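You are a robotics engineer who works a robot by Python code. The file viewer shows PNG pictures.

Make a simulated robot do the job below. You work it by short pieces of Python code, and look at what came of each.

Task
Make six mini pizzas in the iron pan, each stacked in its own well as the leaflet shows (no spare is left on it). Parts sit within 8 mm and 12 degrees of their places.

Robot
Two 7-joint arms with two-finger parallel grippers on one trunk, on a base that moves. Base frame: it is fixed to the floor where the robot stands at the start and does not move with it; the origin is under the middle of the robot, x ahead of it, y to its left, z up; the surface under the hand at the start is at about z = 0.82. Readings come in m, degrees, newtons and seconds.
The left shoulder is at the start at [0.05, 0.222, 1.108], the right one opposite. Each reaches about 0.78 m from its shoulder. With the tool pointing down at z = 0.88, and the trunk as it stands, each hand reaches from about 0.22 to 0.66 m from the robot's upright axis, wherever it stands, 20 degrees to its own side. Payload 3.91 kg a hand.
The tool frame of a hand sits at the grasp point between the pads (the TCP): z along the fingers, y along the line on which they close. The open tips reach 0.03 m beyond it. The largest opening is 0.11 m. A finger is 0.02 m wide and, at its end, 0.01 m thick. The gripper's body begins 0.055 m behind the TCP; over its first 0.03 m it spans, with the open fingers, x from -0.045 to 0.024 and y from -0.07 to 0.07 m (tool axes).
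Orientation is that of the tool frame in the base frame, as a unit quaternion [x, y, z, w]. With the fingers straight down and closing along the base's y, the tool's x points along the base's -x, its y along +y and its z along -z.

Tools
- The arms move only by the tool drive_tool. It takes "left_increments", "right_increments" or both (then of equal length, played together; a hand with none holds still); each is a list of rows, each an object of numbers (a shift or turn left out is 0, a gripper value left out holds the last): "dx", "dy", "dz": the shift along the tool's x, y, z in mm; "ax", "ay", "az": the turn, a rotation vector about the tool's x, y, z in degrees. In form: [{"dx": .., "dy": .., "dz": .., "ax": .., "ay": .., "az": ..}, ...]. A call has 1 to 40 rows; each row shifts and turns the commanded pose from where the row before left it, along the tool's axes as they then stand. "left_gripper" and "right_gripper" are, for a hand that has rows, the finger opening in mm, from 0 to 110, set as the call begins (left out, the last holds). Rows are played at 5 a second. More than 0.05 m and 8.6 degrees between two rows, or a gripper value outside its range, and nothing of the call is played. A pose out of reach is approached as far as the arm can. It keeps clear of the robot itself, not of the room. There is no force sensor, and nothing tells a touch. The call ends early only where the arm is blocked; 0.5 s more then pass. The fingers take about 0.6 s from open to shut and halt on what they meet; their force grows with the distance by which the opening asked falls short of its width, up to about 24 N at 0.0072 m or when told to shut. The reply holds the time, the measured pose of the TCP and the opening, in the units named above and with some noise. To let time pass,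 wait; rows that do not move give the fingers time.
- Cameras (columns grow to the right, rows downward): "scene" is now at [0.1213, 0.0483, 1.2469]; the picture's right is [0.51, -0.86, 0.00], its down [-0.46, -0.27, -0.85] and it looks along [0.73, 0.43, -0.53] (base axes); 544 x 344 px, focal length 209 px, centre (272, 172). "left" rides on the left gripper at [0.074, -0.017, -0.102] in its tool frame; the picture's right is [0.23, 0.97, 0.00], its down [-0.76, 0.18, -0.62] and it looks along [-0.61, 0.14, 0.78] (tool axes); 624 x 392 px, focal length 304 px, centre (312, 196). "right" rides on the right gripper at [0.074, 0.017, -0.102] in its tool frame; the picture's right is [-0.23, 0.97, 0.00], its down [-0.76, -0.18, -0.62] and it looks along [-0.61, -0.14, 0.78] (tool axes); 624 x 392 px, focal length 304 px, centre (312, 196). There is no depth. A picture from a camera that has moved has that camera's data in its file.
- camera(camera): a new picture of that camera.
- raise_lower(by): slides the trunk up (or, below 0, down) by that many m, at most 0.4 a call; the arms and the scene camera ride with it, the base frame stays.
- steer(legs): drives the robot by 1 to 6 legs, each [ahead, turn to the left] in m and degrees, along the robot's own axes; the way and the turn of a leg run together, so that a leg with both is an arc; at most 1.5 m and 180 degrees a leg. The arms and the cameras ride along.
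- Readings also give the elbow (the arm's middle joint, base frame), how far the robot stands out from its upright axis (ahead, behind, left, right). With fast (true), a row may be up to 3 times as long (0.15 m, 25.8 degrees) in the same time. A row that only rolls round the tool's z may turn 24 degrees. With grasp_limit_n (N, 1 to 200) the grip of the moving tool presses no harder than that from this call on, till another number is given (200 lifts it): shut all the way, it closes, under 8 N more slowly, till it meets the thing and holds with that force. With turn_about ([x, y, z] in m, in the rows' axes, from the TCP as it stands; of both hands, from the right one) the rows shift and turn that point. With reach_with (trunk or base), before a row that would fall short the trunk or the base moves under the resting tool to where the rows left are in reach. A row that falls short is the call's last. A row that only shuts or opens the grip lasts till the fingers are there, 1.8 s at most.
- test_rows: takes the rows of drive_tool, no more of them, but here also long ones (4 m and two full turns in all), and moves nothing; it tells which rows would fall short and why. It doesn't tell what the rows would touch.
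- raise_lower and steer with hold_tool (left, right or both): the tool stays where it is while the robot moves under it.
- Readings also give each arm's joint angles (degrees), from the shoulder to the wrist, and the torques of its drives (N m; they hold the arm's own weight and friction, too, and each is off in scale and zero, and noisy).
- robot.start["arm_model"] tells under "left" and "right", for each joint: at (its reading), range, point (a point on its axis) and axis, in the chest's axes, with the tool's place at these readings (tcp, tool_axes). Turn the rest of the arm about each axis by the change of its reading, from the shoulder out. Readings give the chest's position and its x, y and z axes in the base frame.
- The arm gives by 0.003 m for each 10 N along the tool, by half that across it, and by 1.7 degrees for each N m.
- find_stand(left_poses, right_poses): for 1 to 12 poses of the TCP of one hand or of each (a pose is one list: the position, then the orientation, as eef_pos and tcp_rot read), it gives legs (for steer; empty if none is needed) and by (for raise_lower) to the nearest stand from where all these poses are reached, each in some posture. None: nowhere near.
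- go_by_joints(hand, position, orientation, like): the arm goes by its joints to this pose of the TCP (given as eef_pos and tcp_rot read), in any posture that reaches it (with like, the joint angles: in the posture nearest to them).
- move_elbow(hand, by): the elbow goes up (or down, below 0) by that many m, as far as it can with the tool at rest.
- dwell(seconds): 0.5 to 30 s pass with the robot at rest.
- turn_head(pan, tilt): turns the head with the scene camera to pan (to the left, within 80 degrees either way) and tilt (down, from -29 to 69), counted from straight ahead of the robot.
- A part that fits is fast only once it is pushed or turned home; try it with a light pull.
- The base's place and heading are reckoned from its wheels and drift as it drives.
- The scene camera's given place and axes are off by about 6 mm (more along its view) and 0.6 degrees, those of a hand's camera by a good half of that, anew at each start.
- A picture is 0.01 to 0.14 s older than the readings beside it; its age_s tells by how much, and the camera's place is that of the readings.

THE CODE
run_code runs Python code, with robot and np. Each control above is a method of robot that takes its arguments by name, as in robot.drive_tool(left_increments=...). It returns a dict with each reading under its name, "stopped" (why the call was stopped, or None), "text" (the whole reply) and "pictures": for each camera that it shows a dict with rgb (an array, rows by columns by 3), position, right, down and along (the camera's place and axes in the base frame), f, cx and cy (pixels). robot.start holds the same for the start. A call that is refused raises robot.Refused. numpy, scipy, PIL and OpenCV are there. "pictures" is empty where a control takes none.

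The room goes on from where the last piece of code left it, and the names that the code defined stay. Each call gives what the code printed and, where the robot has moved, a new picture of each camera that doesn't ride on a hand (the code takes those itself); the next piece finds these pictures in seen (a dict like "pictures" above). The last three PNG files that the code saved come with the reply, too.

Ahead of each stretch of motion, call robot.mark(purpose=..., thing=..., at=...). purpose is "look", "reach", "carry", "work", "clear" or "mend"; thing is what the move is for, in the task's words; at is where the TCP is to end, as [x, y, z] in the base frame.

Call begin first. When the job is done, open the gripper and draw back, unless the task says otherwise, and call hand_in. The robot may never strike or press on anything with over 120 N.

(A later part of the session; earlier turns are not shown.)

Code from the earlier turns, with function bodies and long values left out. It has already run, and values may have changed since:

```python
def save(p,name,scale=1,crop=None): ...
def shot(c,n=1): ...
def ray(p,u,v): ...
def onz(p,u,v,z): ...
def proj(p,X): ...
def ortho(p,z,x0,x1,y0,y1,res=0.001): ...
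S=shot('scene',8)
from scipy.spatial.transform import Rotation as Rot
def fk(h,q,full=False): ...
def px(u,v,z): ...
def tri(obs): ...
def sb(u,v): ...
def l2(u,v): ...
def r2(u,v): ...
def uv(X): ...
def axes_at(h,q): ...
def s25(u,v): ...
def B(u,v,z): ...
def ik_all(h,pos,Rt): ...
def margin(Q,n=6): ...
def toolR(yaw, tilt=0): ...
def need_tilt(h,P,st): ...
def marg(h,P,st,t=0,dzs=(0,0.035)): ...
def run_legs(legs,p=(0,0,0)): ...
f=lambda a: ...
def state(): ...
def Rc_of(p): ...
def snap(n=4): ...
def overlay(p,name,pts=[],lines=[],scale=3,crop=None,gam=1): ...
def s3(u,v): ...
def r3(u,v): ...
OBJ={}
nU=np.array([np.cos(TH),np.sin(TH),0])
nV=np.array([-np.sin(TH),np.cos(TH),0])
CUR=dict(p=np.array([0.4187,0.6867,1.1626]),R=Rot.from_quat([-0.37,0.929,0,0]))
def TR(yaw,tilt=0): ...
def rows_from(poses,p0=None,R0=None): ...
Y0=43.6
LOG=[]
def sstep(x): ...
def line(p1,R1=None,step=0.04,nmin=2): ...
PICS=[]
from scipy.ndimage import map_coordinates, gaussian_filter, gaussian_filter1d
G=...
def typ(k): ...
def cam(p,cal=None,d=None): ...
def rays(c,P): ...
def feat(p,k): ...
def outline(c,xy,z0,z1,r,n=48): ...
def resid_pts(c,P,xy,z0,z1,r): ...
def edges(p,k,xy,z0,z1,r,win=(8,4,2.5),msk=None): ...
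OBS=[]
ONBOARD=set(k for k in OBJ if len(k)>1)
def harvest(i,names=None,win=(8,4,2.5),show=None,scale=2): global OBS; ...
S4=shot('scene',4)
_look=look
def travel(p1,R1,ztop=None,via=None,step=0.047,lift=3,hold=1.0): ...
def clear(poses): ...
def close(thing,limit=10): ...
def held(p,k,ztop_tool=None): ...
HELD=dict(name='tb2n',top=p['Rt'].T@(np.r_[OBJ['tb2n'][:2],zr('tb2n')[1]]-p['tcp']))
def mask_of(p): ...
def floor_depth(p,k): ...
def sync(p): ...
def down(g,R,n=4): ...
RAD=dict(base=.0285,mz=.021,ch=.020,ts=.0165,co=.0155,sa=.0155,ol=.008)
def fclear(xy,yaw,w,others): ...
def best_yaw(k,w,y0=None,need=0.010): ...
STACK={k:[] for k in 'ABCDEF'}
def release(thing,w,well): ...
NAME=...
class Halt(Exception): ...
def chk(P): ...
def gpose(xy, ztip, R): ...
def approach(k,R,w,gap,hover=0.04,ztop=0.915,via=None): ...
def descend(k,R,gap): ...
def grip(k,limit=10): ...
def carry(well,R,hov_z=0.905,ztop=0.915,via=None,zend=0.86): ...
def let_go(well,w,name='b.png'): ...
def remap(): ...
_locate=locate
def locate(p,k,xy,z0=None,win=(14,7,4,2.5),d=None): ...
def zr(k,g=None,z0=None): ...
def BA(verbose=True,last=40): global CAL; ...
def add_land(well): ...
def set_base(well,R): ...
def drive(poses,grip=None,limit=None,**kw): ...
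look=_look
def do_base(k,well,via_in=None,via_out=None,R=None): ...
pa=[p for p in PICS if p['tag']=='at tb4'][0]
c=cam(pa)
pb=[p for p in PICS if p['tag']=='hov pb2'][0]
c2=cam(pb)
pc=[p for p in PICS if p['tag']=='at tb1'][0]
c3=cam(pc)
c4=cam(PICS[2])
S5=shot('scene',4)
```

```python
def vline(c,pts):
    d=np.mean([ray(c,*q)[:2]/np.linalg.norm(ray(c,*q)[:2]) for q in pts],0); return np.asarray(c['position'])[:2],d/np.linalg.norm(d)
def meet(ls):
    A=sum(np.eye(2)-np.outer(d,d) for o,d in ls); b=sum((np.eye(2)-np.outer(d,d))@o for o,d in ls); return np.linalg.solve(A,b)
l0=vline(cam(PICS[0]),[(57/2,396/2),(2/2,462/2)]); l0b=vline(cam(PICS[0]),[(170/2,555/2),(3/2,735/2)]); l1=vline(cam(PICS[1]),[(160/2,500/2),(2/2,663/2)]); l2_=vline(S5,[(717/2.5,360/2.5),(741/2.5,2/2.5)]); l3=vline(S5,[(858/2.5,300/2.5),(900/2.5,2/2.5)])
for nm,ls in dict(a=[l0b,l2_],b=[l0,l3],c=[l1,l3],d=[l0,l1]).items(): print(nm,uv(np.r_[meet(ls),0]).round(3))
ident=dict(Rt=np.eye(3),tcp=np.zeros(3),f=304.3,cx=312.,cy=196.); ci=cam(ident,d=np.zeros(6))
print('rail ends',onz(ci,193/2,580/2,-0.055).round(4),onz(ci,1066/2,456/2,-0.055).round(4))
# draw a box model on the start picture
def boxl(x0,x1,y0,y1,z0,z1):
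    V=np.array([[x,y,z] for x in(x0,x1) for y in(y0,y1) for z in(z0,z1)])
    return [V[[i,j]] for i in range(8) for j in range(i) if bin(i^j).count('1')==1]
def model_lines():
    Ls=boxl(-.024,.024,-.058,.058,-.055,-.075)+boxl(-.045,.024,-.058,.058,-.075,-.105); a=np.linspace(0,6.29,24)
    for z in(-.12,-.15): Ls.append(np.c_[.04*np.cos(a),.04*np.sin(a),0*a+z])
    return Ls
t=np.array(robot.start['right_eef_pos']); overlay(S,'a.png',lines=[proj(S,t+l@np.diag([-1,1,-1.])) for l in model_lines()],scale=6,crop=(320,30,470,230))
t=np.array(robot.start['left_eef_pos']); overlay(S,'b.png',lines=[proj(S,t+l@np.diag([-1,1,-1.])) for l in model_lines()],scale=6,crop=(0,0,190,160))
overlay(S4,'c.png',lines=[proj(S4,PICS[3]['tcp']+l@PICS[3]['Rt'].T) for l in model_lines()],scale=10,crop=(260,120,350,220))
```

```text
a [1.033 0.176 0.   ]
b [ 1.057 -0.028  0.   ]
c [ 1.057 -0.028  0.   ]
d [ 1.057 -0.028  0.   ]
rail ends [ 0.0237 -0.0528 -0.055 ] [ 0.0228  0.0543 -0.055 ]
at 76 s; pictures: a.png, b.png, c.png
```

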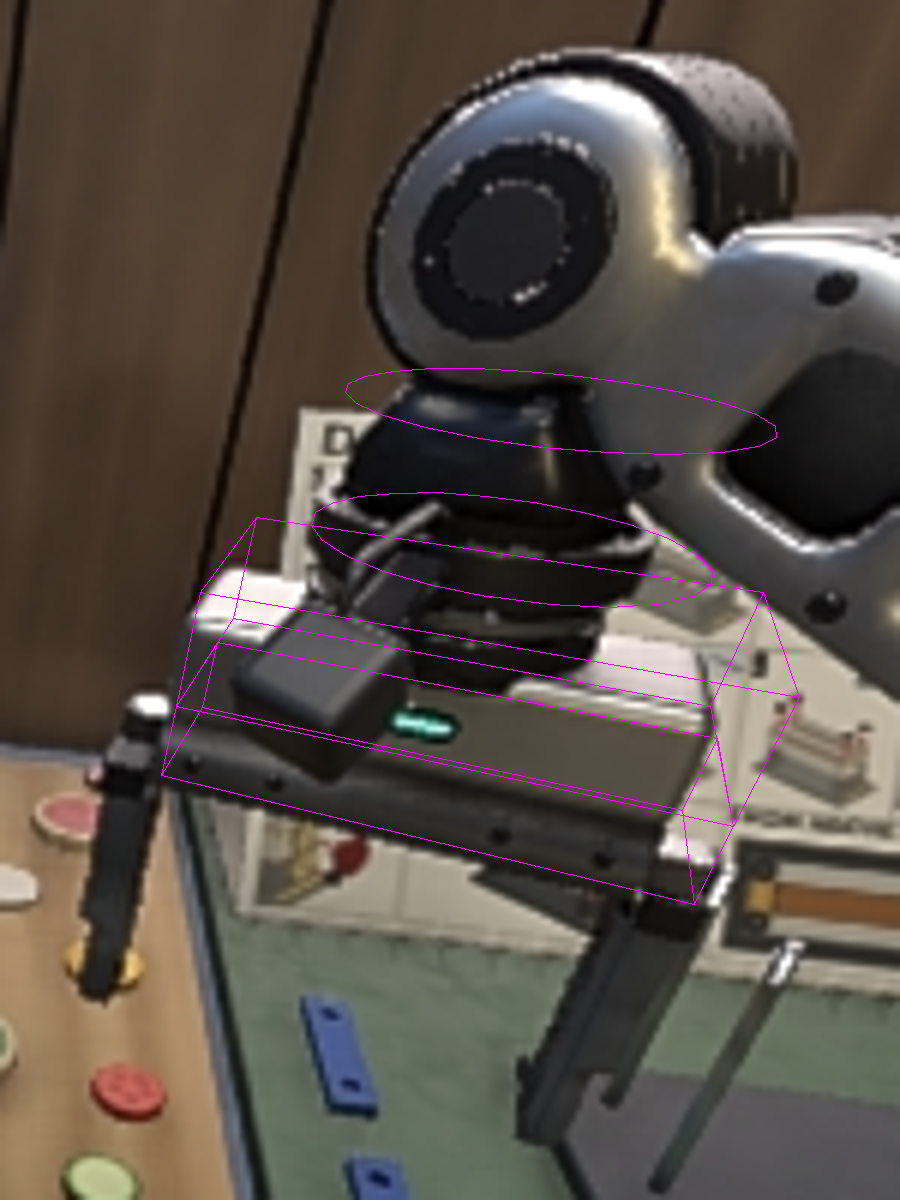

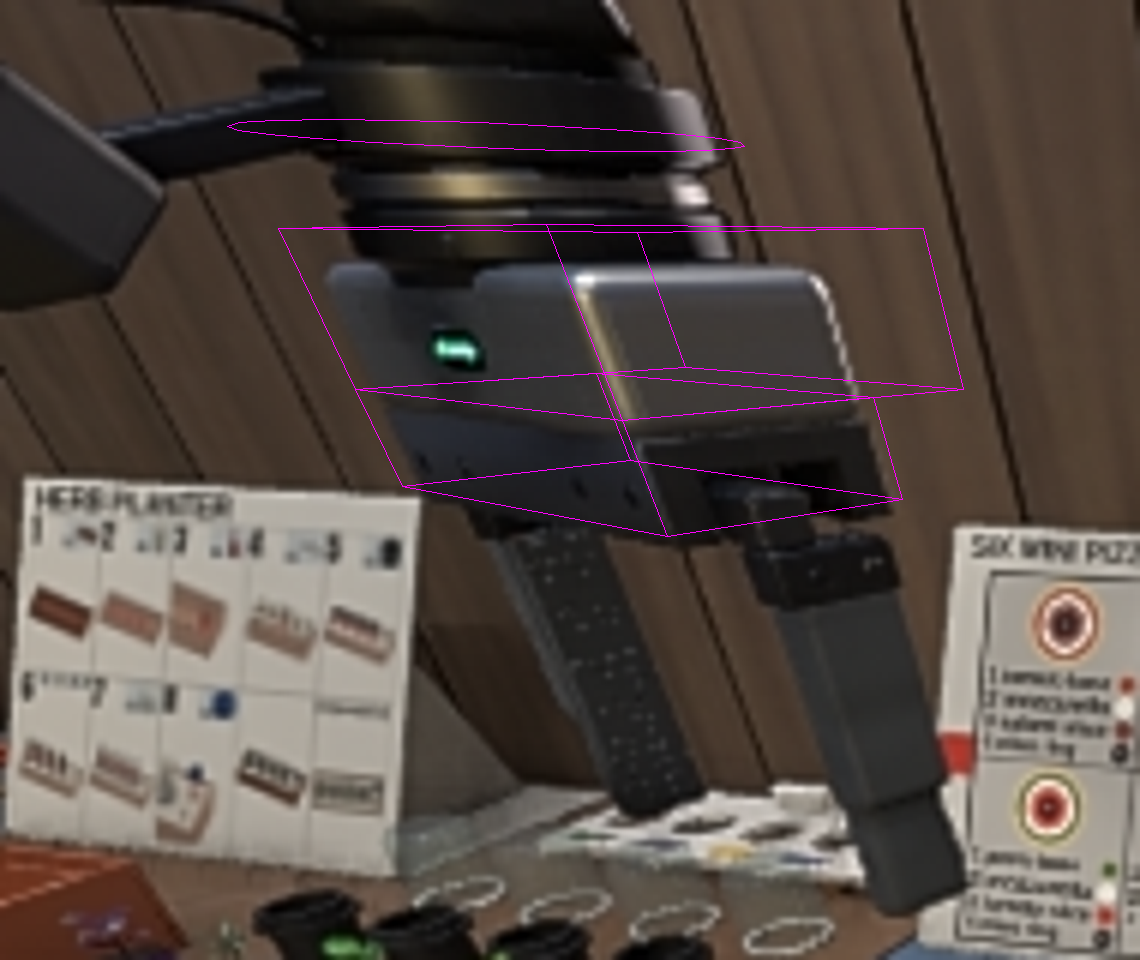

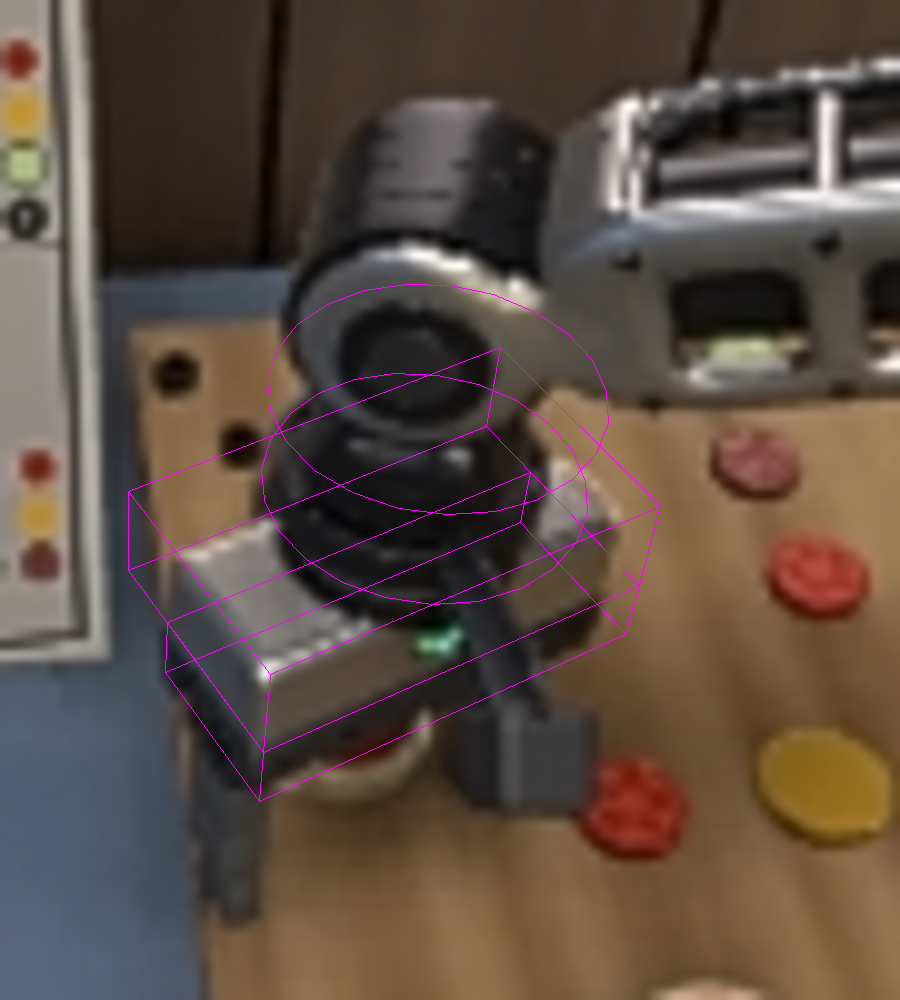

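```python
HP=[[x,y,z] for x in np.linspace(-.045,.024,5) for y in np.linspace(-.056,.056,9) for z in(-.055,-.078,-.10)]
HP+=[[rr*np.cos(a),rr*np.sin(a),z] for a in np.arange(0,6.28,.4) for rr,z in((.04,-.125),(.048,-.16),(.05,-.19),(.045,-.225))]
HP+=[[x,y,z] for x in(.055,.10) for y in(-.008,.042) for z in(-.08,-.125)]
HP+=[[x,y,z] for x in(-.012,.012) for y in(-.042,0,.042) for z in(.03,0,-.03)]
HP=np.array(HP)
def clear(poses):
    m=9;mw=9
    for p,R in poses:
        X=p+R.apply(HP); u=X@nU; v=X@nV; z=X[:,2]; df=((0.795+(z-0.82)*0.52)-u)*0.887
        for ds,top in((np.maximum(0.258-v,v-0.70),1.09),(v+0.175,1.14)):
            D=np.c_[df,ds,z-top]; d=np.where(D.max(1)>0,np.linalg.norm(np.maximum(D,0),axis=1),D.max(1)); m=min(m,d.min())
        mw=min(mw,(1.02-u).min())
    return round(float(m),3),round(float(mw),3)
def reachinfo(p,R):
    ch=np.array(CUR['r']['chest position']); Ax=np.array(CUR['r']['chest axes']).T
    r=ik_all('right',Ax.T@(p-ch),Ax.T@R.as_matrix())
    if r is None: return None
    Q,El=r; m=margin(Q,7); m[(Q[:,5]>0)|(El[:,2]+ch[2]<0.95)|(Q[:,1]>135)]=-50; return round(Q[0,3]),round(m.max())
OPEN=dict(mz=55,ch=54,ts=47,co=45,sa=45,ol=30)
for k in ['mz1','mz2','mz3','ch1','ch2','ch3','sa1','sa2','co1','co2','co3','ts1','ts2','ts3','ol2','ol3','ol4']:
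    oth=[(OBJ[j],RAD[typ(j)]) for j in ONBOARD if j!=k]; out=[]
    for t in [0,5,10,15,20]:
        for y in Y0+np.arange(-90,91,10):
            R=TR(y,t); g=gpose(OBJ[k],G['zb']+0.002,R); c=min(clear([(g,R),(g+[0,0,.02],R),(g+[0,0,.045],R)])); fc=fclear(OBJ[k],y,OPEN[k[:2]]/1e3,oth); ri=reachinfo(g,R); ri2=reachinfo(g+[0,0,.04],R)
            if ri is None or ri2 is None or ri[0]<24 or ri2[1]<3: continue
            out.append((min(c,0.024)+min(fc,0.008)-t*3e-4-abs(y-Y0)*4e-5,round(y-Y0),t,c,round(fc,3),ri,ri2))
    out.sort(reverse=True); print(k,[o[1:] for o in out[:2]])
```

```text
mz1 [(30, 0, 0.024, np.float64(0.03), (72, 47), (77, 43)), (40, 0, 0.027, np.float64(0.024), (72, 47), (77, 43))]
mz2 [(0, 0, 0.25, np.float64(0.052), (135, 9), (141, 3)), (10, 0, 0.254, np.float64(0.055), (135, 9), (141, 3))]
mz3 [(0, 0, 0.094, np.float64(0.021), (80, 51), (85, 47)), (10, 0, 0.092, np.float64(0.027), (80, 51), (85, 47))]
ch1 [(0, 0, 0.043, np.float64(0.046), (25, 23), (36, 34)), (10, 0, 0.038, np.float64(0.045), (25, 23), (36, 34))]
ch2 [(10, 0, 0.181, np.float64(0.01), (101, 43), (106, 38)), (20, 0, 0.187, np.float64(0.015), (101, 43), (106, 38))]
ch3 [(0, 0, 0.079, np.float64(0.03), (92, 52), (97, 47)), (10, 0, 0.079, np.float64(0.024), (92, 52), (97, 47))]
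sa1 [(0, 0, 0.098, np.float64(0.017), (56, 49), (62, 46)), (10, 0, 0.093, np.float64(0.011), (56, 49), (62, 46))]
sa2 [(-80, 20, 0.026, np.float64(0.08), (29, 27), (39, 37)), (-70, 20, 0.02, np.float64(0.075), (36, 34), (44, 42))]
co1 [(0, 5, 0.053, np.float64(0.017), (35, 33), (43, 41)), (10, 5, 0.047, np.float64(0.011), (33, 31), (42, 40))]
co2 [(0, 0, 0.258, np.float64(0.046), (133, 11), (138, 6)), (10, 0, 0.257, np.float64(0.048), (133, 11), (138, 6))]
co3 [(0, 0, 0.216, np.float64(0.025), (123, 21), (128, 16)), (10, 0, 0.213, np.float64(0.019), (123, 21), (128, 16))]
ts1 [(10, 0, 0.139, np.float64(0.009), (103, 41), (108, 36)), (20, 0, 0.147, np.float64(0.013), (103, 41), (108, 36))]
ts2 [(0, 0, 0.135, np.float64(0.017), (77, 52), (81, 48)), (10, 0, 0.134, np.float64(0.022), (77, 52), (81, 48))]
ts3 [(0, 0, 0.158, np.float64(0.025), (111, 33), (116, 28)), (10, 0, 0.155, np.float64(0.02), (111, 33), (116, 28))]
ol2 [(40, 20, 0.022, np.float64(0.01), (62, 60), (67, 58)), (50, 20, 0.03, np.float64(0.006), (57, 55), (63, 55))]
ol3 [(0, 0, 0.161, np.float64(0.068), (120, 24), (124, 20)), (10, 0, 0.16, np.float64(0.072), (120, 24), (124, 20))]
ol4 [(0, 0, 0.039, np.float64(0.018), (76, 55), (81, 50)), (10, 0, 0.038, np.float64(0.015), (76, 55), (81, 50))]
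at 76 s; pictures: none, as the robot has not moved
```

```python
LEV={w_:G['zp']+G['dtop'] for w_ in 'ABCDEF'}
TH_={'mz':0.0065,'ch':0.0072,'ts':0.007,'co':0.007,'sa':0.007,'ol':0.009}
_feat=feat
def feat(p,k):
    if not k.endswith('*'): return _feat(p,k)
    a=gaussian_filter(p['rgb'].astype(np.float32),(0.6,0.6,0)); R,Gr,Bl=a[...,0],a[...,1],a[...,2]; s=R+Gr+Bl+15; t=k[:2]
    if t=='mz': return 3*Bl/s+np.minimum(s/3,140)/400
    if t=='ch': return -np.hypot(R/s-0.49,Gr/s-0.365)*3
    if t=='ts': return (R-1.6*Gr+0.3*Bl)/s
    if t=='sa': return (R-1.6*Gr+0.3*Bl)/s-s/1500
    if t=='co': return (Gr-R)/s*2
    return -s/300
def circ(c,xy,z,r):
    a=np.linspace(0,2*np.pi,49); return proj(c,np.c_[xy[0]+r*np.cos(a),xy[1]+r*np.sin(a),0*a+z])
def pick(k,R,gap=0.002,hover=0.04,ztop=0.91,via=None):
    approach(k,R,OPEN[k[:2]],gap,hover=hover,ztop=ztop,via=via); descend(k,R,gap)
    got=(CUR['p']+CUR['R'].apply([0,0,0.03]))[2]-abs(R.apply([0.01,0,0])[2])-G['zb']
    if got>gap+0.0016:
        g=gpose(OBJ[k],G['zb']+gap,R); drive([(g,R)]); p=look('at '+k); harvest(len(PICS)-1); BA(False,last=30); sync(p)
        HELD.update(top=(p['Rt'].T@(np.r_[OBJ[k][:2],zr(k)[1]]-CUR['p']))*[1,0,1],zgrasp=CUR['p'][2]); print('    lowered, tcp z',CUR['p'][2].round(4))
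    save(PICS[-1],'a.png',1.5); HELD['rise']=HELD['zgrasp']-G['zb']; grip(k)
def target(well,R,drop=0.001):
    off=R.apply(HELD['top']); W=0.5*(OBJ[well]+OBJ[STACK[well][0][:2]+'@'+well])
    return np.array([W[0]-off[0],W[1]-off[1],LEV[well]+HELD['rise']+drop])
def bring(well,R,ztop=0.91,via=None,hover=0.035):
    k=HELD['name']; g=target(well,R); hov=g+[0,0,hover]
    P=travel(hov,R,ztop=max(ztop,hov[2]),via=via); chk(P+[(g,R)])
    robot.mark(purpose='carry',thing=NAME[k[:2]],at=g.round(4).tolist())
    drive(P); p=look('hov '+well); p['held']=(HELD['top'],RAD[typ(k)],0.009)
    if abs(CUR['w']-2*RAD[typ(k)])>0.005: save(p,'b.png',2); raise Halt('not held')
    print('    landmarks',harvest(len(PICS)-1,names=[j for j in ONBOARD if '@' not in j or len(STACK[j[-1]])==1]+list('ABCDEF'),win=(4,2.5))); BA(False,last=30); sync(p)
    c=cam(p); top=CUR['p']+p['Rt']@HELD['top']; W=OBJ[well]; print('    pose fix',(p.get('d',np.zeros(6))[:3]*1e3).round(1))
    overlay(p,'b.png',lines=[circ(c,top,top[2],RAD[typ(k)]),circ(c,W,G['zp'],0.031),circ(c,W,G['zp']+G['dtop'],0.0233)],scale=1.5)
def put(well,R,w=None,drop=0.001):
    k=HELD['name']; g=target(well,R,drop); drive(down(g,R))
    release(NAME[k[:2]],w or OPEN[k[:2]],well); p=look('rel '+well); p['held']=(HELD['top'],RAD[typ(k)],0.009)
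    harvest(len(PICS)-1,names=[j for j in ONBOARD if '@' not in j or len(STACK[j[-1]])==1]+list('ABCDEF'),win=(4,2.5)); BA(False,last=30)
    c=cam(p); W=OBJ[well]; xy,E,rms=_locate(p,k+'*',W,z0=LEV[well],win=(6,4,2.5))
    overlay(p,'c.png',pts=[] if E is None else E,lines=[circ(c,W,LEV[well]+TH_[k[:2]],RAD[typ(k)]),circ(c,W,G['zp'],0.031)],scale=4,crop=(190,50,440,250))
    LEV[well]+=TH_[k[:2]]; print('    placed minus well',None if xy is None else ((xy-W[:2])*1e3).round(1),rms,'tcp z',(p['tcp'][2]+p.get('d',np.zeros(6))[2]).round(4),'aim',g[2].round(4))
R=TR(Y0)
pick('mz2',R,hover=0.035,ztop=0.903); bring('D',R,ztop=0.903)
```

```text
t=78.2 n=10 p=[0.4718 0.3006 0.8986] err=[-0.   0.   1.3] w=54.8 q=[54, 82, -94, 140, 55, -70, 65]
    mz2 [0.4719 0.3006 0.8359] zb 0.8304
t=79.3 n=4 p=[0.4712 0.302  0.8633] err=[-0.7  1.4  0.9] w=54.8 q=[50, 78, -96, 135, 50, -66, 66]
    top in tool mm [ 0.8 -0.3 26.8] tip centre over board mm 2.3
t=80.5 n=1 p=[0.4712 0.302  0.8633] err=[-1.1  0.7  0.6] w=41.1 q=[50, 78, -96, 135, 50, -66, 66]
t=83.7 n=14 p=[0.3785 0.7269 0.9055] err=[-2. -1.  1.] w=41.1 q=[68, -8, -86, 59, 68, -85, 67]
    landmarks [('pb@D', 23), ('tb@C', 48), ('tb@A', 31), ('pb@B', 33), ('tb@E', 48), ('tb@F', 29), ('B', 23), ('C', 30), ('D', 26), ('E', 34), ('F', 26)]
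    pose fix [ 0.4  0.7 -0.4]
at 84 s; pictures: scene, a.png, b.png
```

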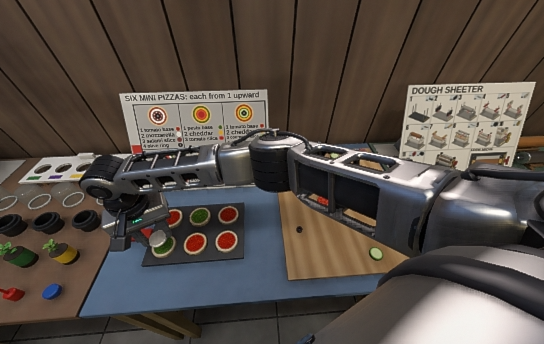

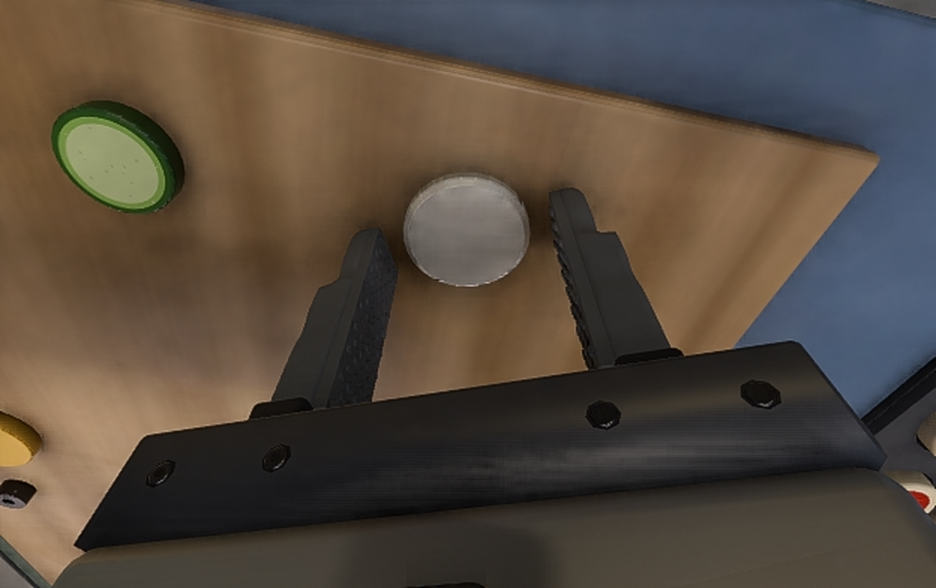

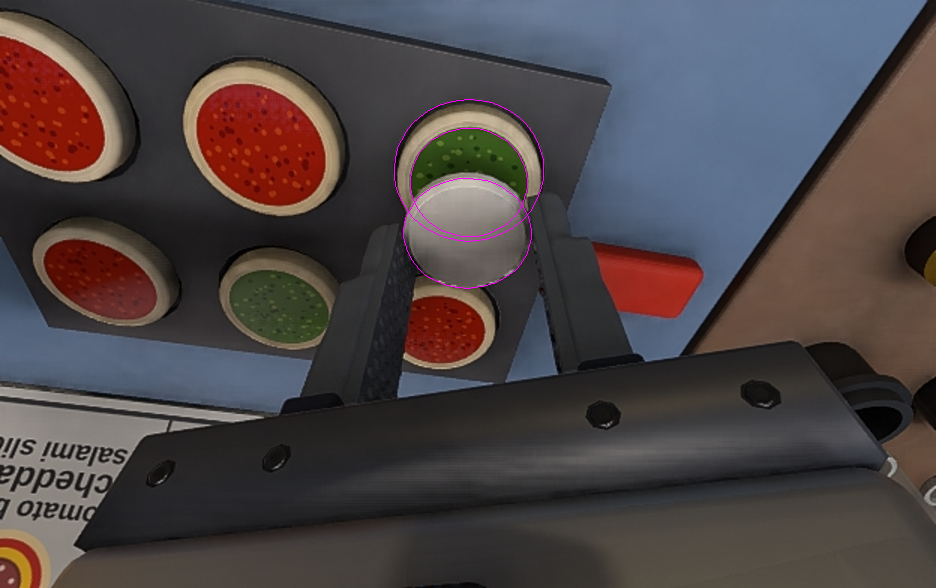

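```python
_harvest=harvest
def harvest(i,names=None,win=(8,4,2.5),show=None,scale=2):
    names=sorted(ONBOARD) if names is None else names
    names=[j for j in names if len(j)>1 and ('@' not in j or len(STACK[j[-1]])==1)]
    return _harvest(i,names,win,show,scale)
OBS=[o for o in OBS if not(o[0]==len(PICS)-1 and len(o[1])==1)]; BA(False,last=30); sync(PICS[-1])
put('D',R)
```

```text
t=84.8 n=4 p=[0.3802 0.7279 0.8717] err=[-0.3  0.   2.2] w=41.1 q=[65, -9, -87, 54, 66, -81, 64]
t=85.4 n=1 p=[0.3802 0.7279 0.8717] err=[0. 0. 0.] w=55.1 q=[65, -9, -87, 54, 66, -81, 64]
    placed minus well None None tcp z 0.8704 aim 0.8695
at 85 s; pictures: scene, c.png
```

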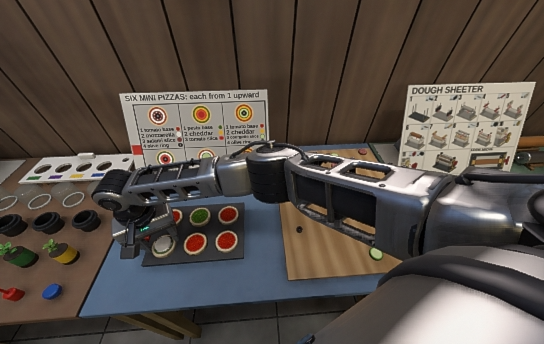

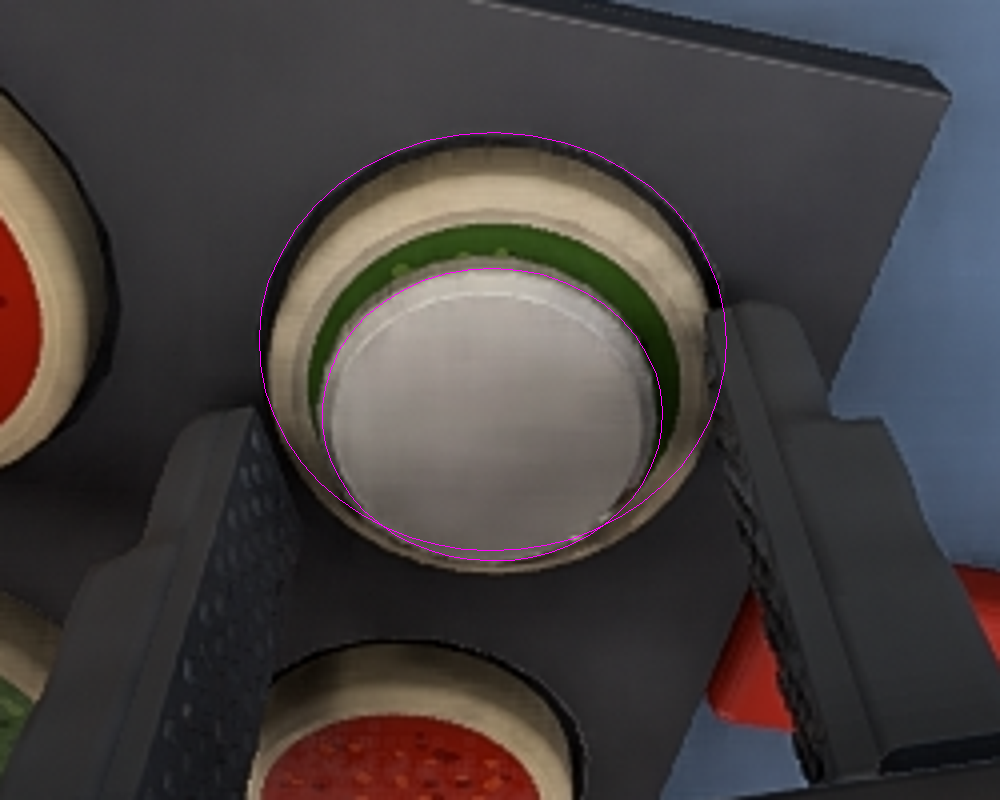

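```python
def put(well,R,w=None,drop=0.0005):
    k=HELD['name']; g=target(well,R,drop); drive(down(g,R))
    release(NAME[k[:2]],w or OPEN[k[:2]],well); p=look('rel '+well); p['held']=(HELD['top'],RAD[typ(k)],0.009)
    if harvest(len(PICS)-1,win=(4,2.5)): BA(False,last=30)
    p['held']=None; c=cam(p); W=OBJ[well]; xy,E,rms=_locate(p,k+'*',W,z0=LEV[well],win=(6,4,2.5))
    overlay(p,'c.png',pts=[] if E is None else E,lines=[circ(c,W,LEV[well]+TH_[k[:2]],RAD[typ(k)]),circ(c,W,G['zp'],0.031)],scale=3,crop=(190,50,440,250))
    LEV[well]+=TH_[k[:2]]; print('    placed minus well',None if xy is None else ((xy-W[:2])*1e3).round(1),rms,'tcp z',(p['tcp'][2]+p.get('d',np.zeros(6))[2]).round(4),'aim',g[2].round(4))
p=PICS[-1]; p['held']=None; xy,E,rms=_locate(p,'mz2*',OBJ['D'],z0=LEV['D']-0.0065,win=(6,4,2.5)); print((xy-OBJ['D'][:2])*1e3,rms,len(E))
R=TR(Y0+30)
pick('mz1',R,via=B(0.68,0.2,0)); bring('A',TR(Y0+15),via=B(0.68,0.2,0)); put('A',TR(Y0+15))
```

```text
[1.0168577  0.11428381] 0.9161348006807363 37
t=88.7 n=14 p=[0.7002 0.4618 0.9019] err=[ 0.1 -0.6 -0.5] w=55.1 q=[69, 49, -84, 76, 79, -77, -2]
    mz1 [0.6997 0.4623 0.8364] zb 0.8308
t=90.0 n=4 p=[0.6988 0.4625 0.8621] err=[-0.9  0.2 -0.7] w=55.1 q=[66, 46, -87, 72, 78, -72, -3]
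    top in tool mm [ 0.3 -0.9 26. ] tip centre over board mm 1.6
t=91.1 n=1 p=[0.6988 0.4624 0.862 ] err=[-0.  -0.2 -0.4] w=41.2 q=[66, 46, -87, 72, 78, -72, -3]
t=94.2 n=13 p=[0.4521 0.7559 0.9031] err=[-3.6  1.  -0.8] w=41.2 q=[72, -13, -84, 34, 72, -80, 33]
    landmarks [('tb@A', 24), ('pb@B', 48)]
    pose fix [ 0.6 -1.5 -0.6]
t=95.4 n=4 p=[0.4565 0.755  0.87  ] err=[1.  0.  1.6] w=41.2 q=[69, -18, -85, 23, 70, -76, 28]
t=95.9 n=1 p=[0.458  0.7554 0.8702] err=[1.5 0.4 0.2] w=54.8 q=[69, -18, -84, 22, 71, -76, 26]
    placed minus well [3.  0.8] 1.9702200787517647 tcp z 0.868 aim 0.8684
at 96 s; pictures: scene, a.png, b.png, c.png
```

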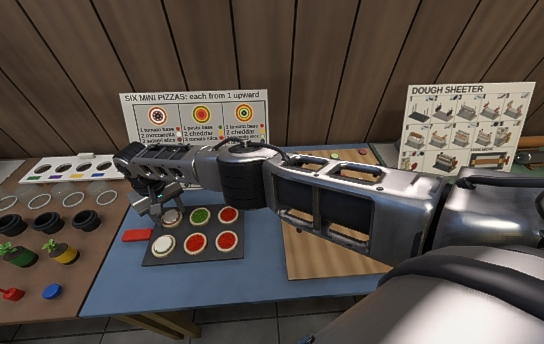

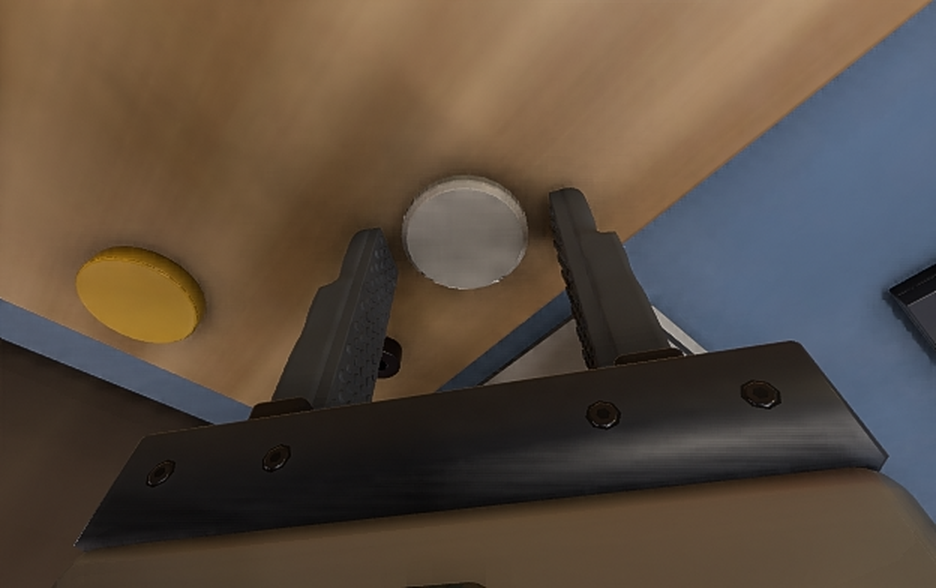

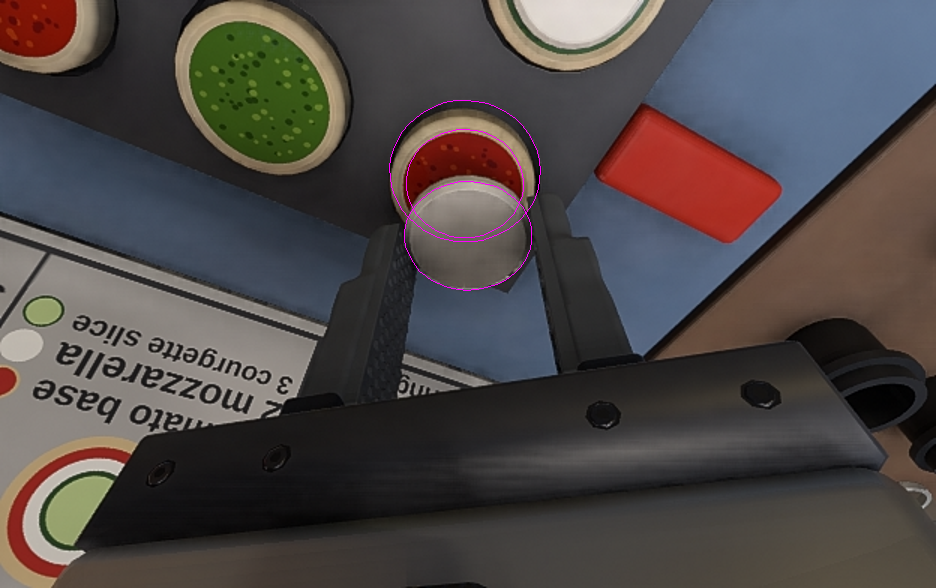

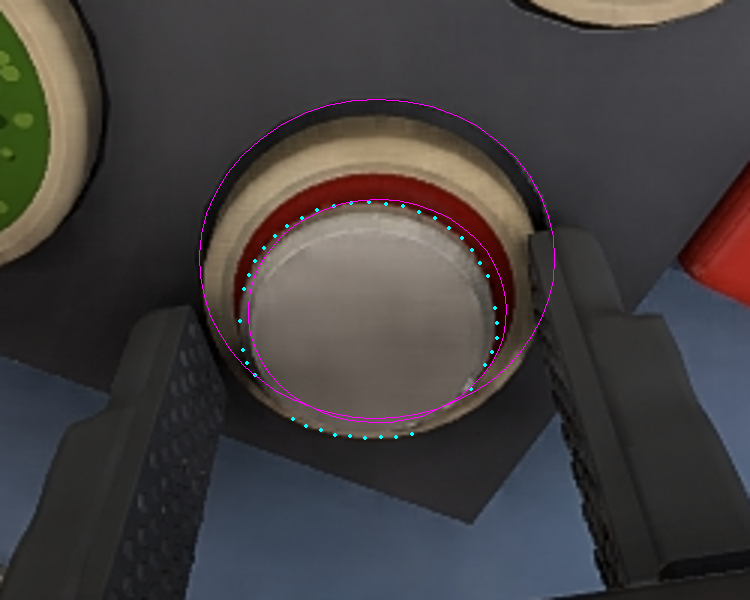

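```python
R=TR(Y0+5)
pick('mz3',R); bring('E',R); put('E',R)
```

```text
t=99.8 n=17 p=[0.7377 0.2286 0.9027] err=[-2.1 -1.9 -0.6] w=55.4 q=[58, 82, -81, 86, 87, -67, -1]
    mz3 [0.7384 0.2307 0.8369] zb 0.8313
t=101.0 n=4 p=[0.7383 0.2303 0.8631] err=[-0.1 -0.4 -0.2] w=55.4 q=[55, 78, -83, 82, 87, -62, -2]
    top in tool mm [ 0.2 -0.3 25.9] tip centre over board mm 1.6
t=102.2 n=1 p=[0.7385 0.2305 0.8635] err=[ 0.5 -0.4  0.8] w=41.0 q=[55, 78, -83, 81, 87, -62, -2]
t=105.9 n=16 p=[0.4059 0.6521 0.9025] err=[-0.7  0.1 -1.3] w=41.0 q=[66, 9, -87, 83, 67, -87, 69]
    landmarks [('tb@C', 44), ('pb@B', 26), ('tb@E', 24), ('tb@F', 48)]
    pose fix [-0.1  0.9 -1.1]
t=107.0 n=4 p=[0.4058 0.6511 0.8703] err=[-0.9 -0.9  2. ] w=41.0 q=[64, 8, -89, 79, 66, -83, 67]
t=107.6 n=1 p=[0.4058 0.653  0.8683] err=[ 0.   1.9 -2. ] w=54.8 q=[64, 8, -89, 79, 65, -83, 67]
    placed minus well [-0.1  0.2] 1.2027504489683956 tcp z 0.8686 aim 0.8683
at 108 s; pictures: scene, a.png, b.png, c.png
```

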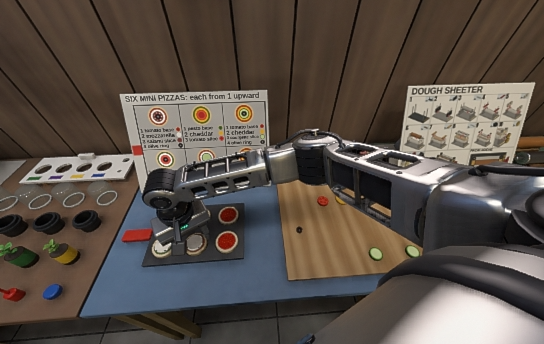

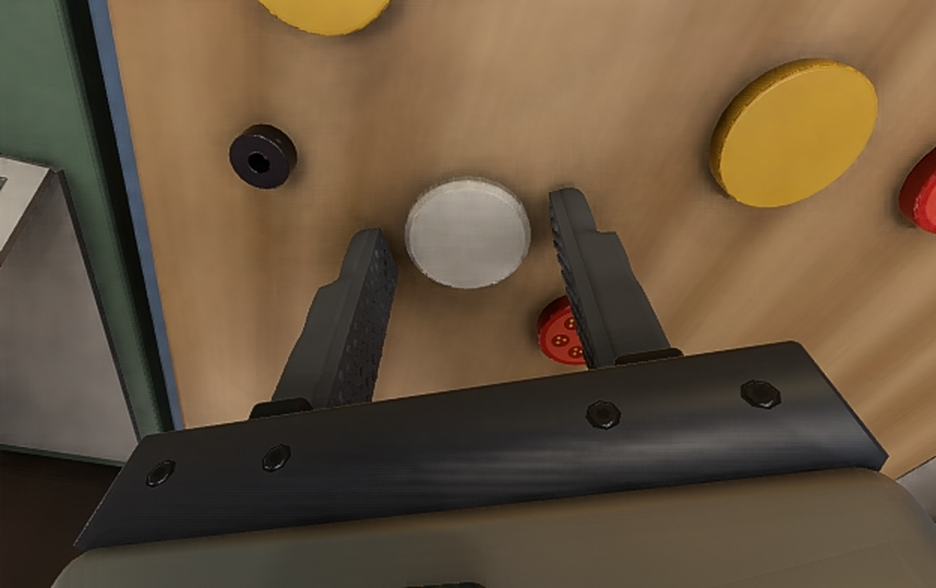

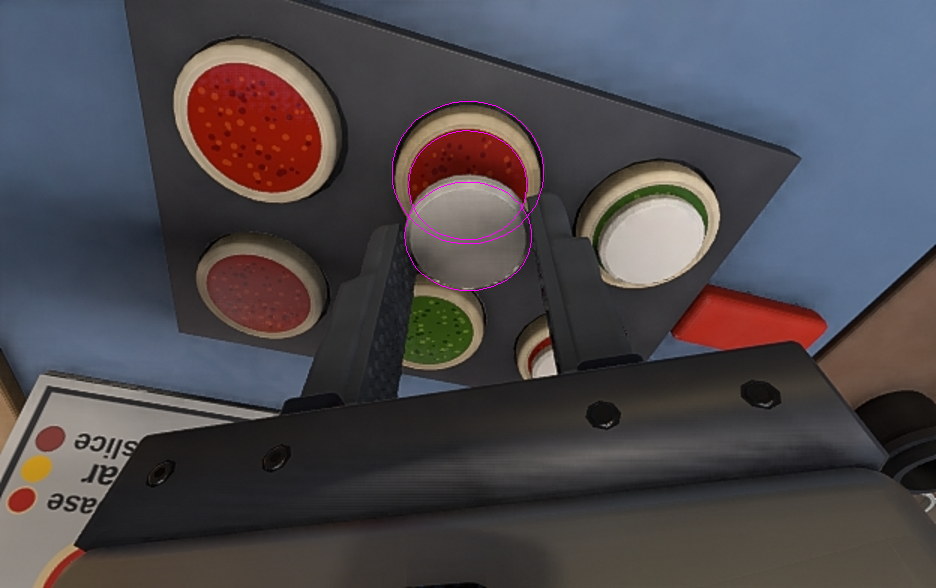

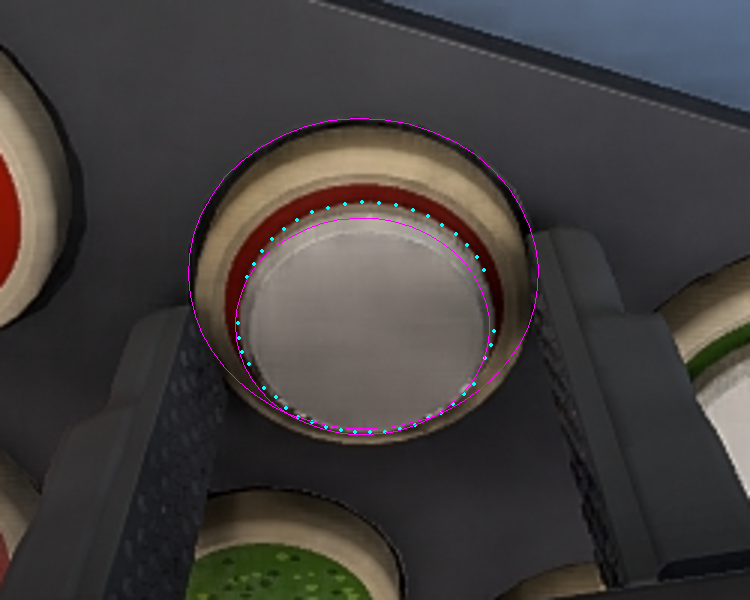

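```python
R=TR(Y0+15)
pick('ch2',R); bring('B',R); put('B',R)
```

```text
t=110.9 n=14 p=[0.6565 0.2857 0.9044] err=[-0.6 -0.5  1.3] w=53.7 q=[59, 82, -84, 106, 79, -68, 10]
    ch2 [0.657  0.2861 0.8392] zb 0.8313
t=112.1 n=4 p=[0.6583 0.2851 0.8649] err=[ 1.3 -1.   1.6] w=53.7 q=[55, 79, -86, 101, 76, -62, 10]
    top in tool mm [ 0.   0.5 23.7] tip centre over board mm 1.6
t=113.4 n=1 p=[0.6575 0.2859 0.8641] err=[0.  0.1 1.4] w=39.8 q=[55, 79, -86, 101, 76, -62, 10]
t=116.7 n=14 p=[0.4818 0.6807 0.9035] err=[-0.2  1.1 -0.3] w=39.8 q=[69, 8, -85, 67, 71, -83, 43]
    landmarks [('tb@C', 48), ('pb@B', 25)]
    pose fix [ 0.8  0.1 -0.4]
t=117.9 n=4 p=[0.482  0.6786 0.8699] err=[ 0.1 -1.   1.6] w=39.8 q=[67, 7, -88, 63, 70, -79, 42]
t=118.5 n=1 p=[0.4828 0.6796 0.8701] err=[0.8 1.  0.2] w=53.7 q=[67, 7, -88, 63, 70, -79, 42]
    placed minus well [1.6 0.2] 1.0684176937180754 tcp z 0.8686 aim 0.8683
at 119 s; pictures: scene, a.png, b.png, c.png
```

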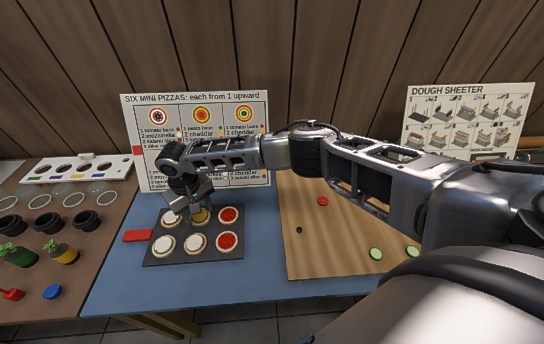

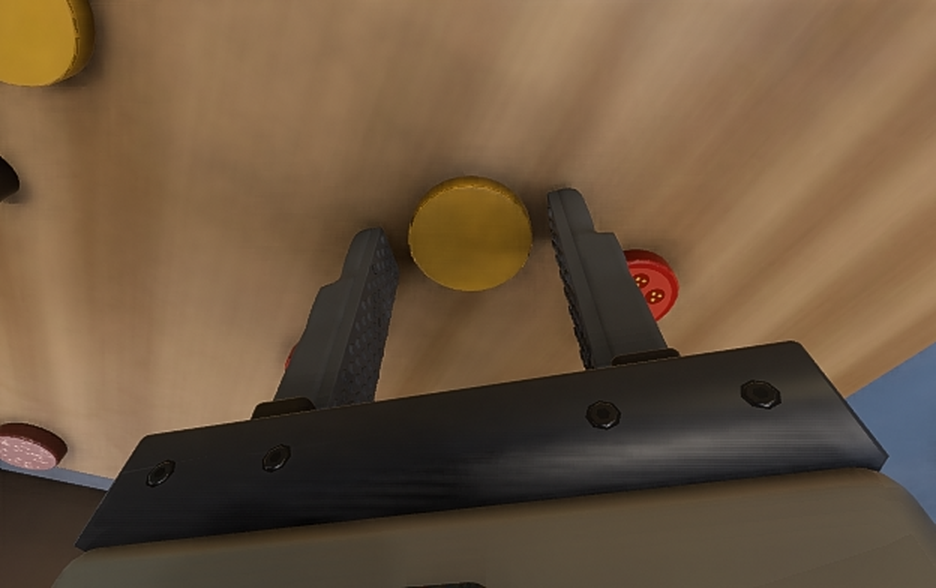

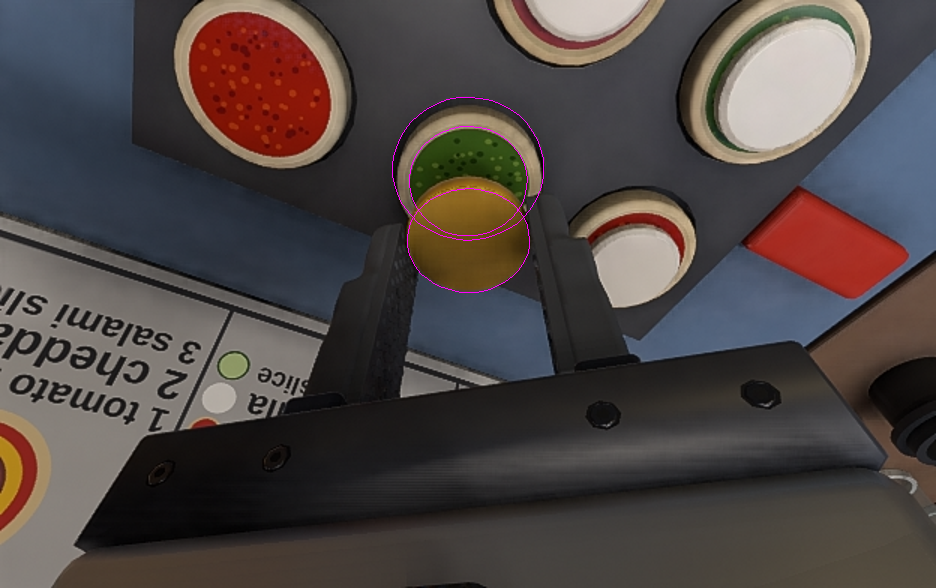

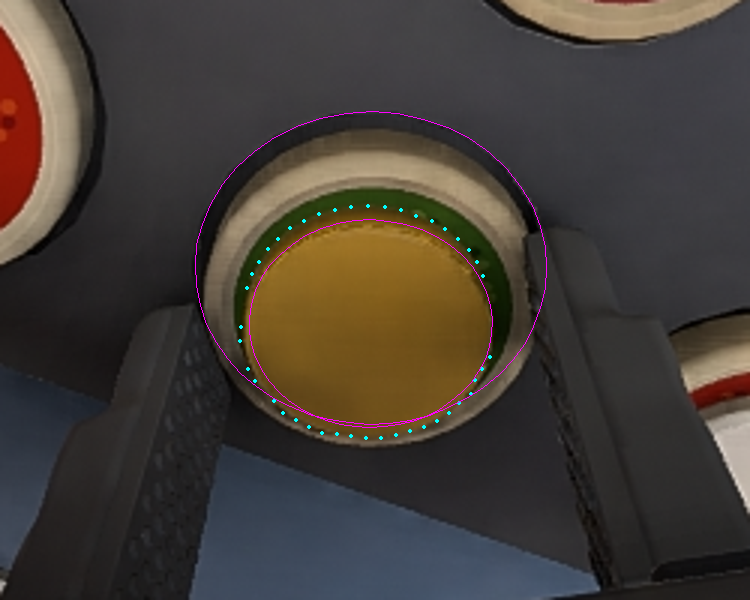

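```python
R=TR(Y0-5)
pick('ch1',R,via=B(0.68,0.13,0)); bring('C',R,via=B(0.70,0.13,0)); put('C',R)
```

```text
t=122.0 n=15 p=[0.8138 0.424  0.9049] err=[-1.9 -1.6  1.5] w=53.7 q=[71, 39, -80, 38, 82, -78, 3]
    ch1 [0.8158 0.4257 0.839 ] zb 0.8312
t=123.1 n=4 p=[0.8177 0.427  0.8632] err=[1.9 1.3 0. ] w=53.7 q=[68, 32, -78, 24, 82, -73, -4]
    top in tool mm [ 0.5 -0.5 23.9] tip centre over board mm 1.7
t=124.3 n=1 p=[0.8176 0.4271 0.8631] err=[1.6 0.7 0.2] w=39.9 q=[68, 32, -78, 24, 82, -73, -4]
t=127.4 n=13 p=[0.5078 0.603  0.9052] err=[-1.5 -1.   1.3] w=40.0 q=[68, 25, -85, 86, 70, -84, 66]
    landmarks [('tb@C', 26)]
    pose fix [ 0.2 -0.1  0.3]
t=128.5 n=4 p=[0.5086 0.6031 0.8707] err=[-0.6 -1.   2.3] w=40.0 q=[65, 23, -87, 83, 67, -80, 65]
t=129.1 n=1 p=[0.5078 0.6033 0.8686] err=[-0.8  0.2 -2.1] w=53.7 q=[65, 23, -87, 83, 67, -80, 66]
    placed minus well [-1.  -0.3] 0.6403800900365411 tcp z 0.8681 aim 0.8684
at 129 s; pictures: scene, a.png, b.png, c.png
```

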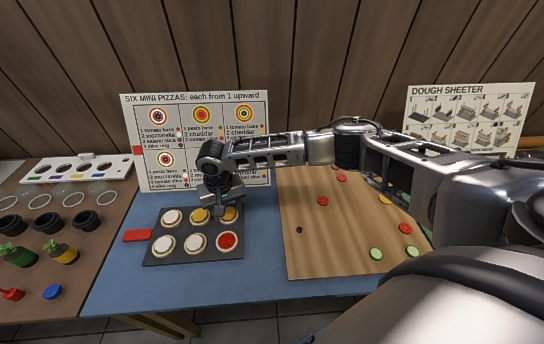

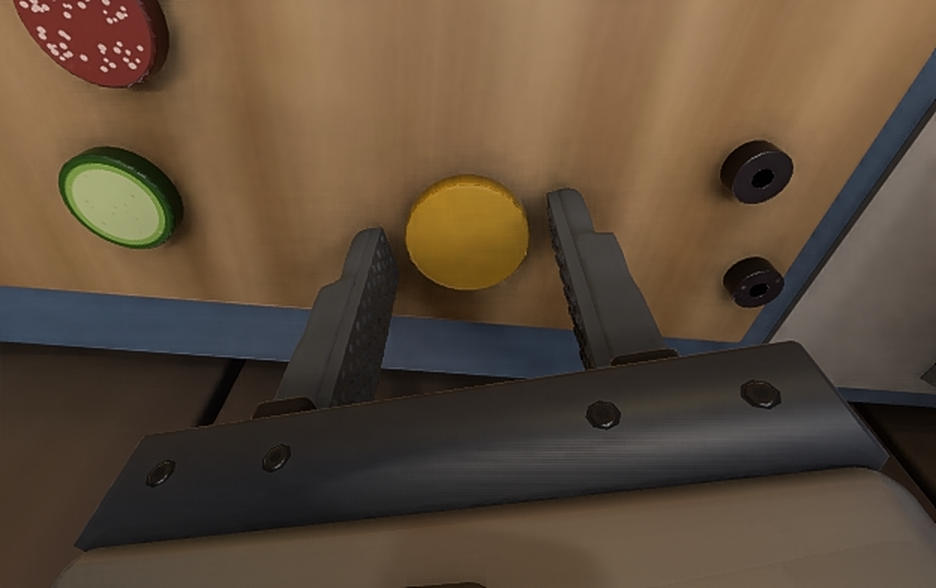

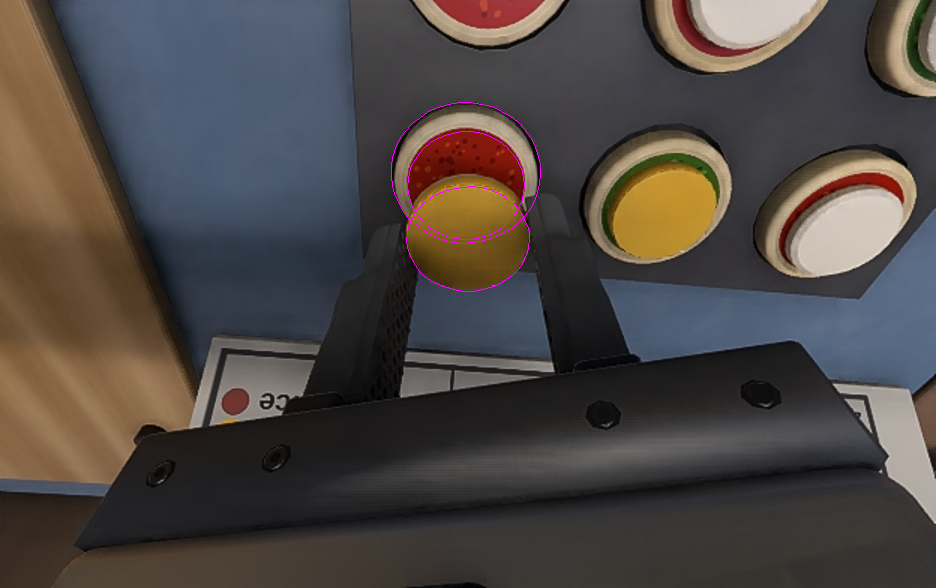

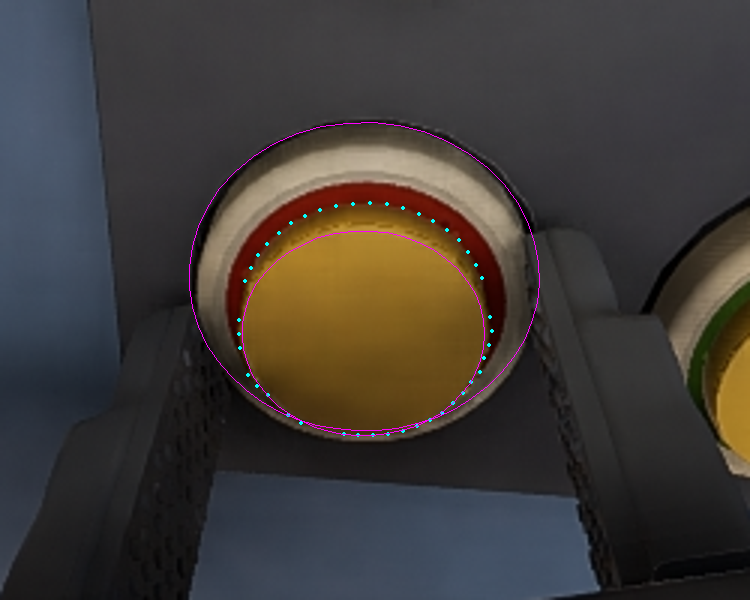

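```python
R=TR(Y0-5)
pick('ch3',R); bring('F',R); put('F',R); BA()
```

```text
t=132.6 n=15 p=[0.6964 0.1571 0.9054] err=[4.1 0.7 2.3] w=53.7 q=[54, 96, -85, 96, 90, -59, 5]
    ch3 [0.6924 0.1566 0.8388] zb 0.8311
t=133.8 n=4 p=[0.6925 0.1556 0.8634] err=[ 0.1 -1.   0.3] w=53.7 q=[50, 92, -88, 92, 90, -53, 6]
    top in tool mm [-0.9  0.1 24.6] tip centre over board mm 2.3
t=135.0 n=1 p=[0.6923 0.1557 0.8634] err=[ 0.3 -0.1 -0. ] w=39.8 q=[50, 92, -88, 92, 90, -53, 6]
t=138.4 n=15 p=[0.4301 0.5767 0.9046] err=[-2.8  1.1  0.1] w=39.8 q=[65, 24, -87, 101, 66, -87, 81]
    landmarks [('tb@F', 25)]
    pose fix [0.  0.4 0.2]
t=139.4 n=4 p=[0.4326 0.5737 0.871 ] err=[-0.2 -1.9  2. ] w=39.8 q=[61, 24, -89, 98, 62, -84, 80]
t=140.0 n=1 p=[0.4325 0.5756 0.869 ] err=[-0.1  1.9 -2. ] w=53.7 q=[61, 24, -89, 98, 62, -84, 80]
    placed minus well [ 0.3 -1.3] 0.6903408331942731 tcp z 0.8687 aim 0.869
rms 0.309 cal mm [5.8 2.3 0.4] sd [0.5 0.2 1. ] deg [ 0.33 -0.3  -0.04] [0.03 0.05 0.04]
zb 831.2±1.0, zp 828.7±1.1, h_base 12.8±0.3, r_base 23.4±0.0, h_mz 5.7±0.2, r_mz 20.5±0.1, h_ch 7.7±0.2, r_ch 20.3±0.1, h_ts 6.8±0.2, r_ts 16.5±0.1, h_co 7.0±0.2, r_co 15.5±0.1, h_sa 7.2±0.2, r_sa 15.3±0.1, h_ol 8.5±0.1, r_ol 8.2±0.1, r_well 31.0±0.0, tipz 30.0±0.7, tipx 9.5±0.1, tipy 0.6±0.3, dtop 8.7±0.3
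at 140 s; pictures: scene, a.png, b.png, c.png
```

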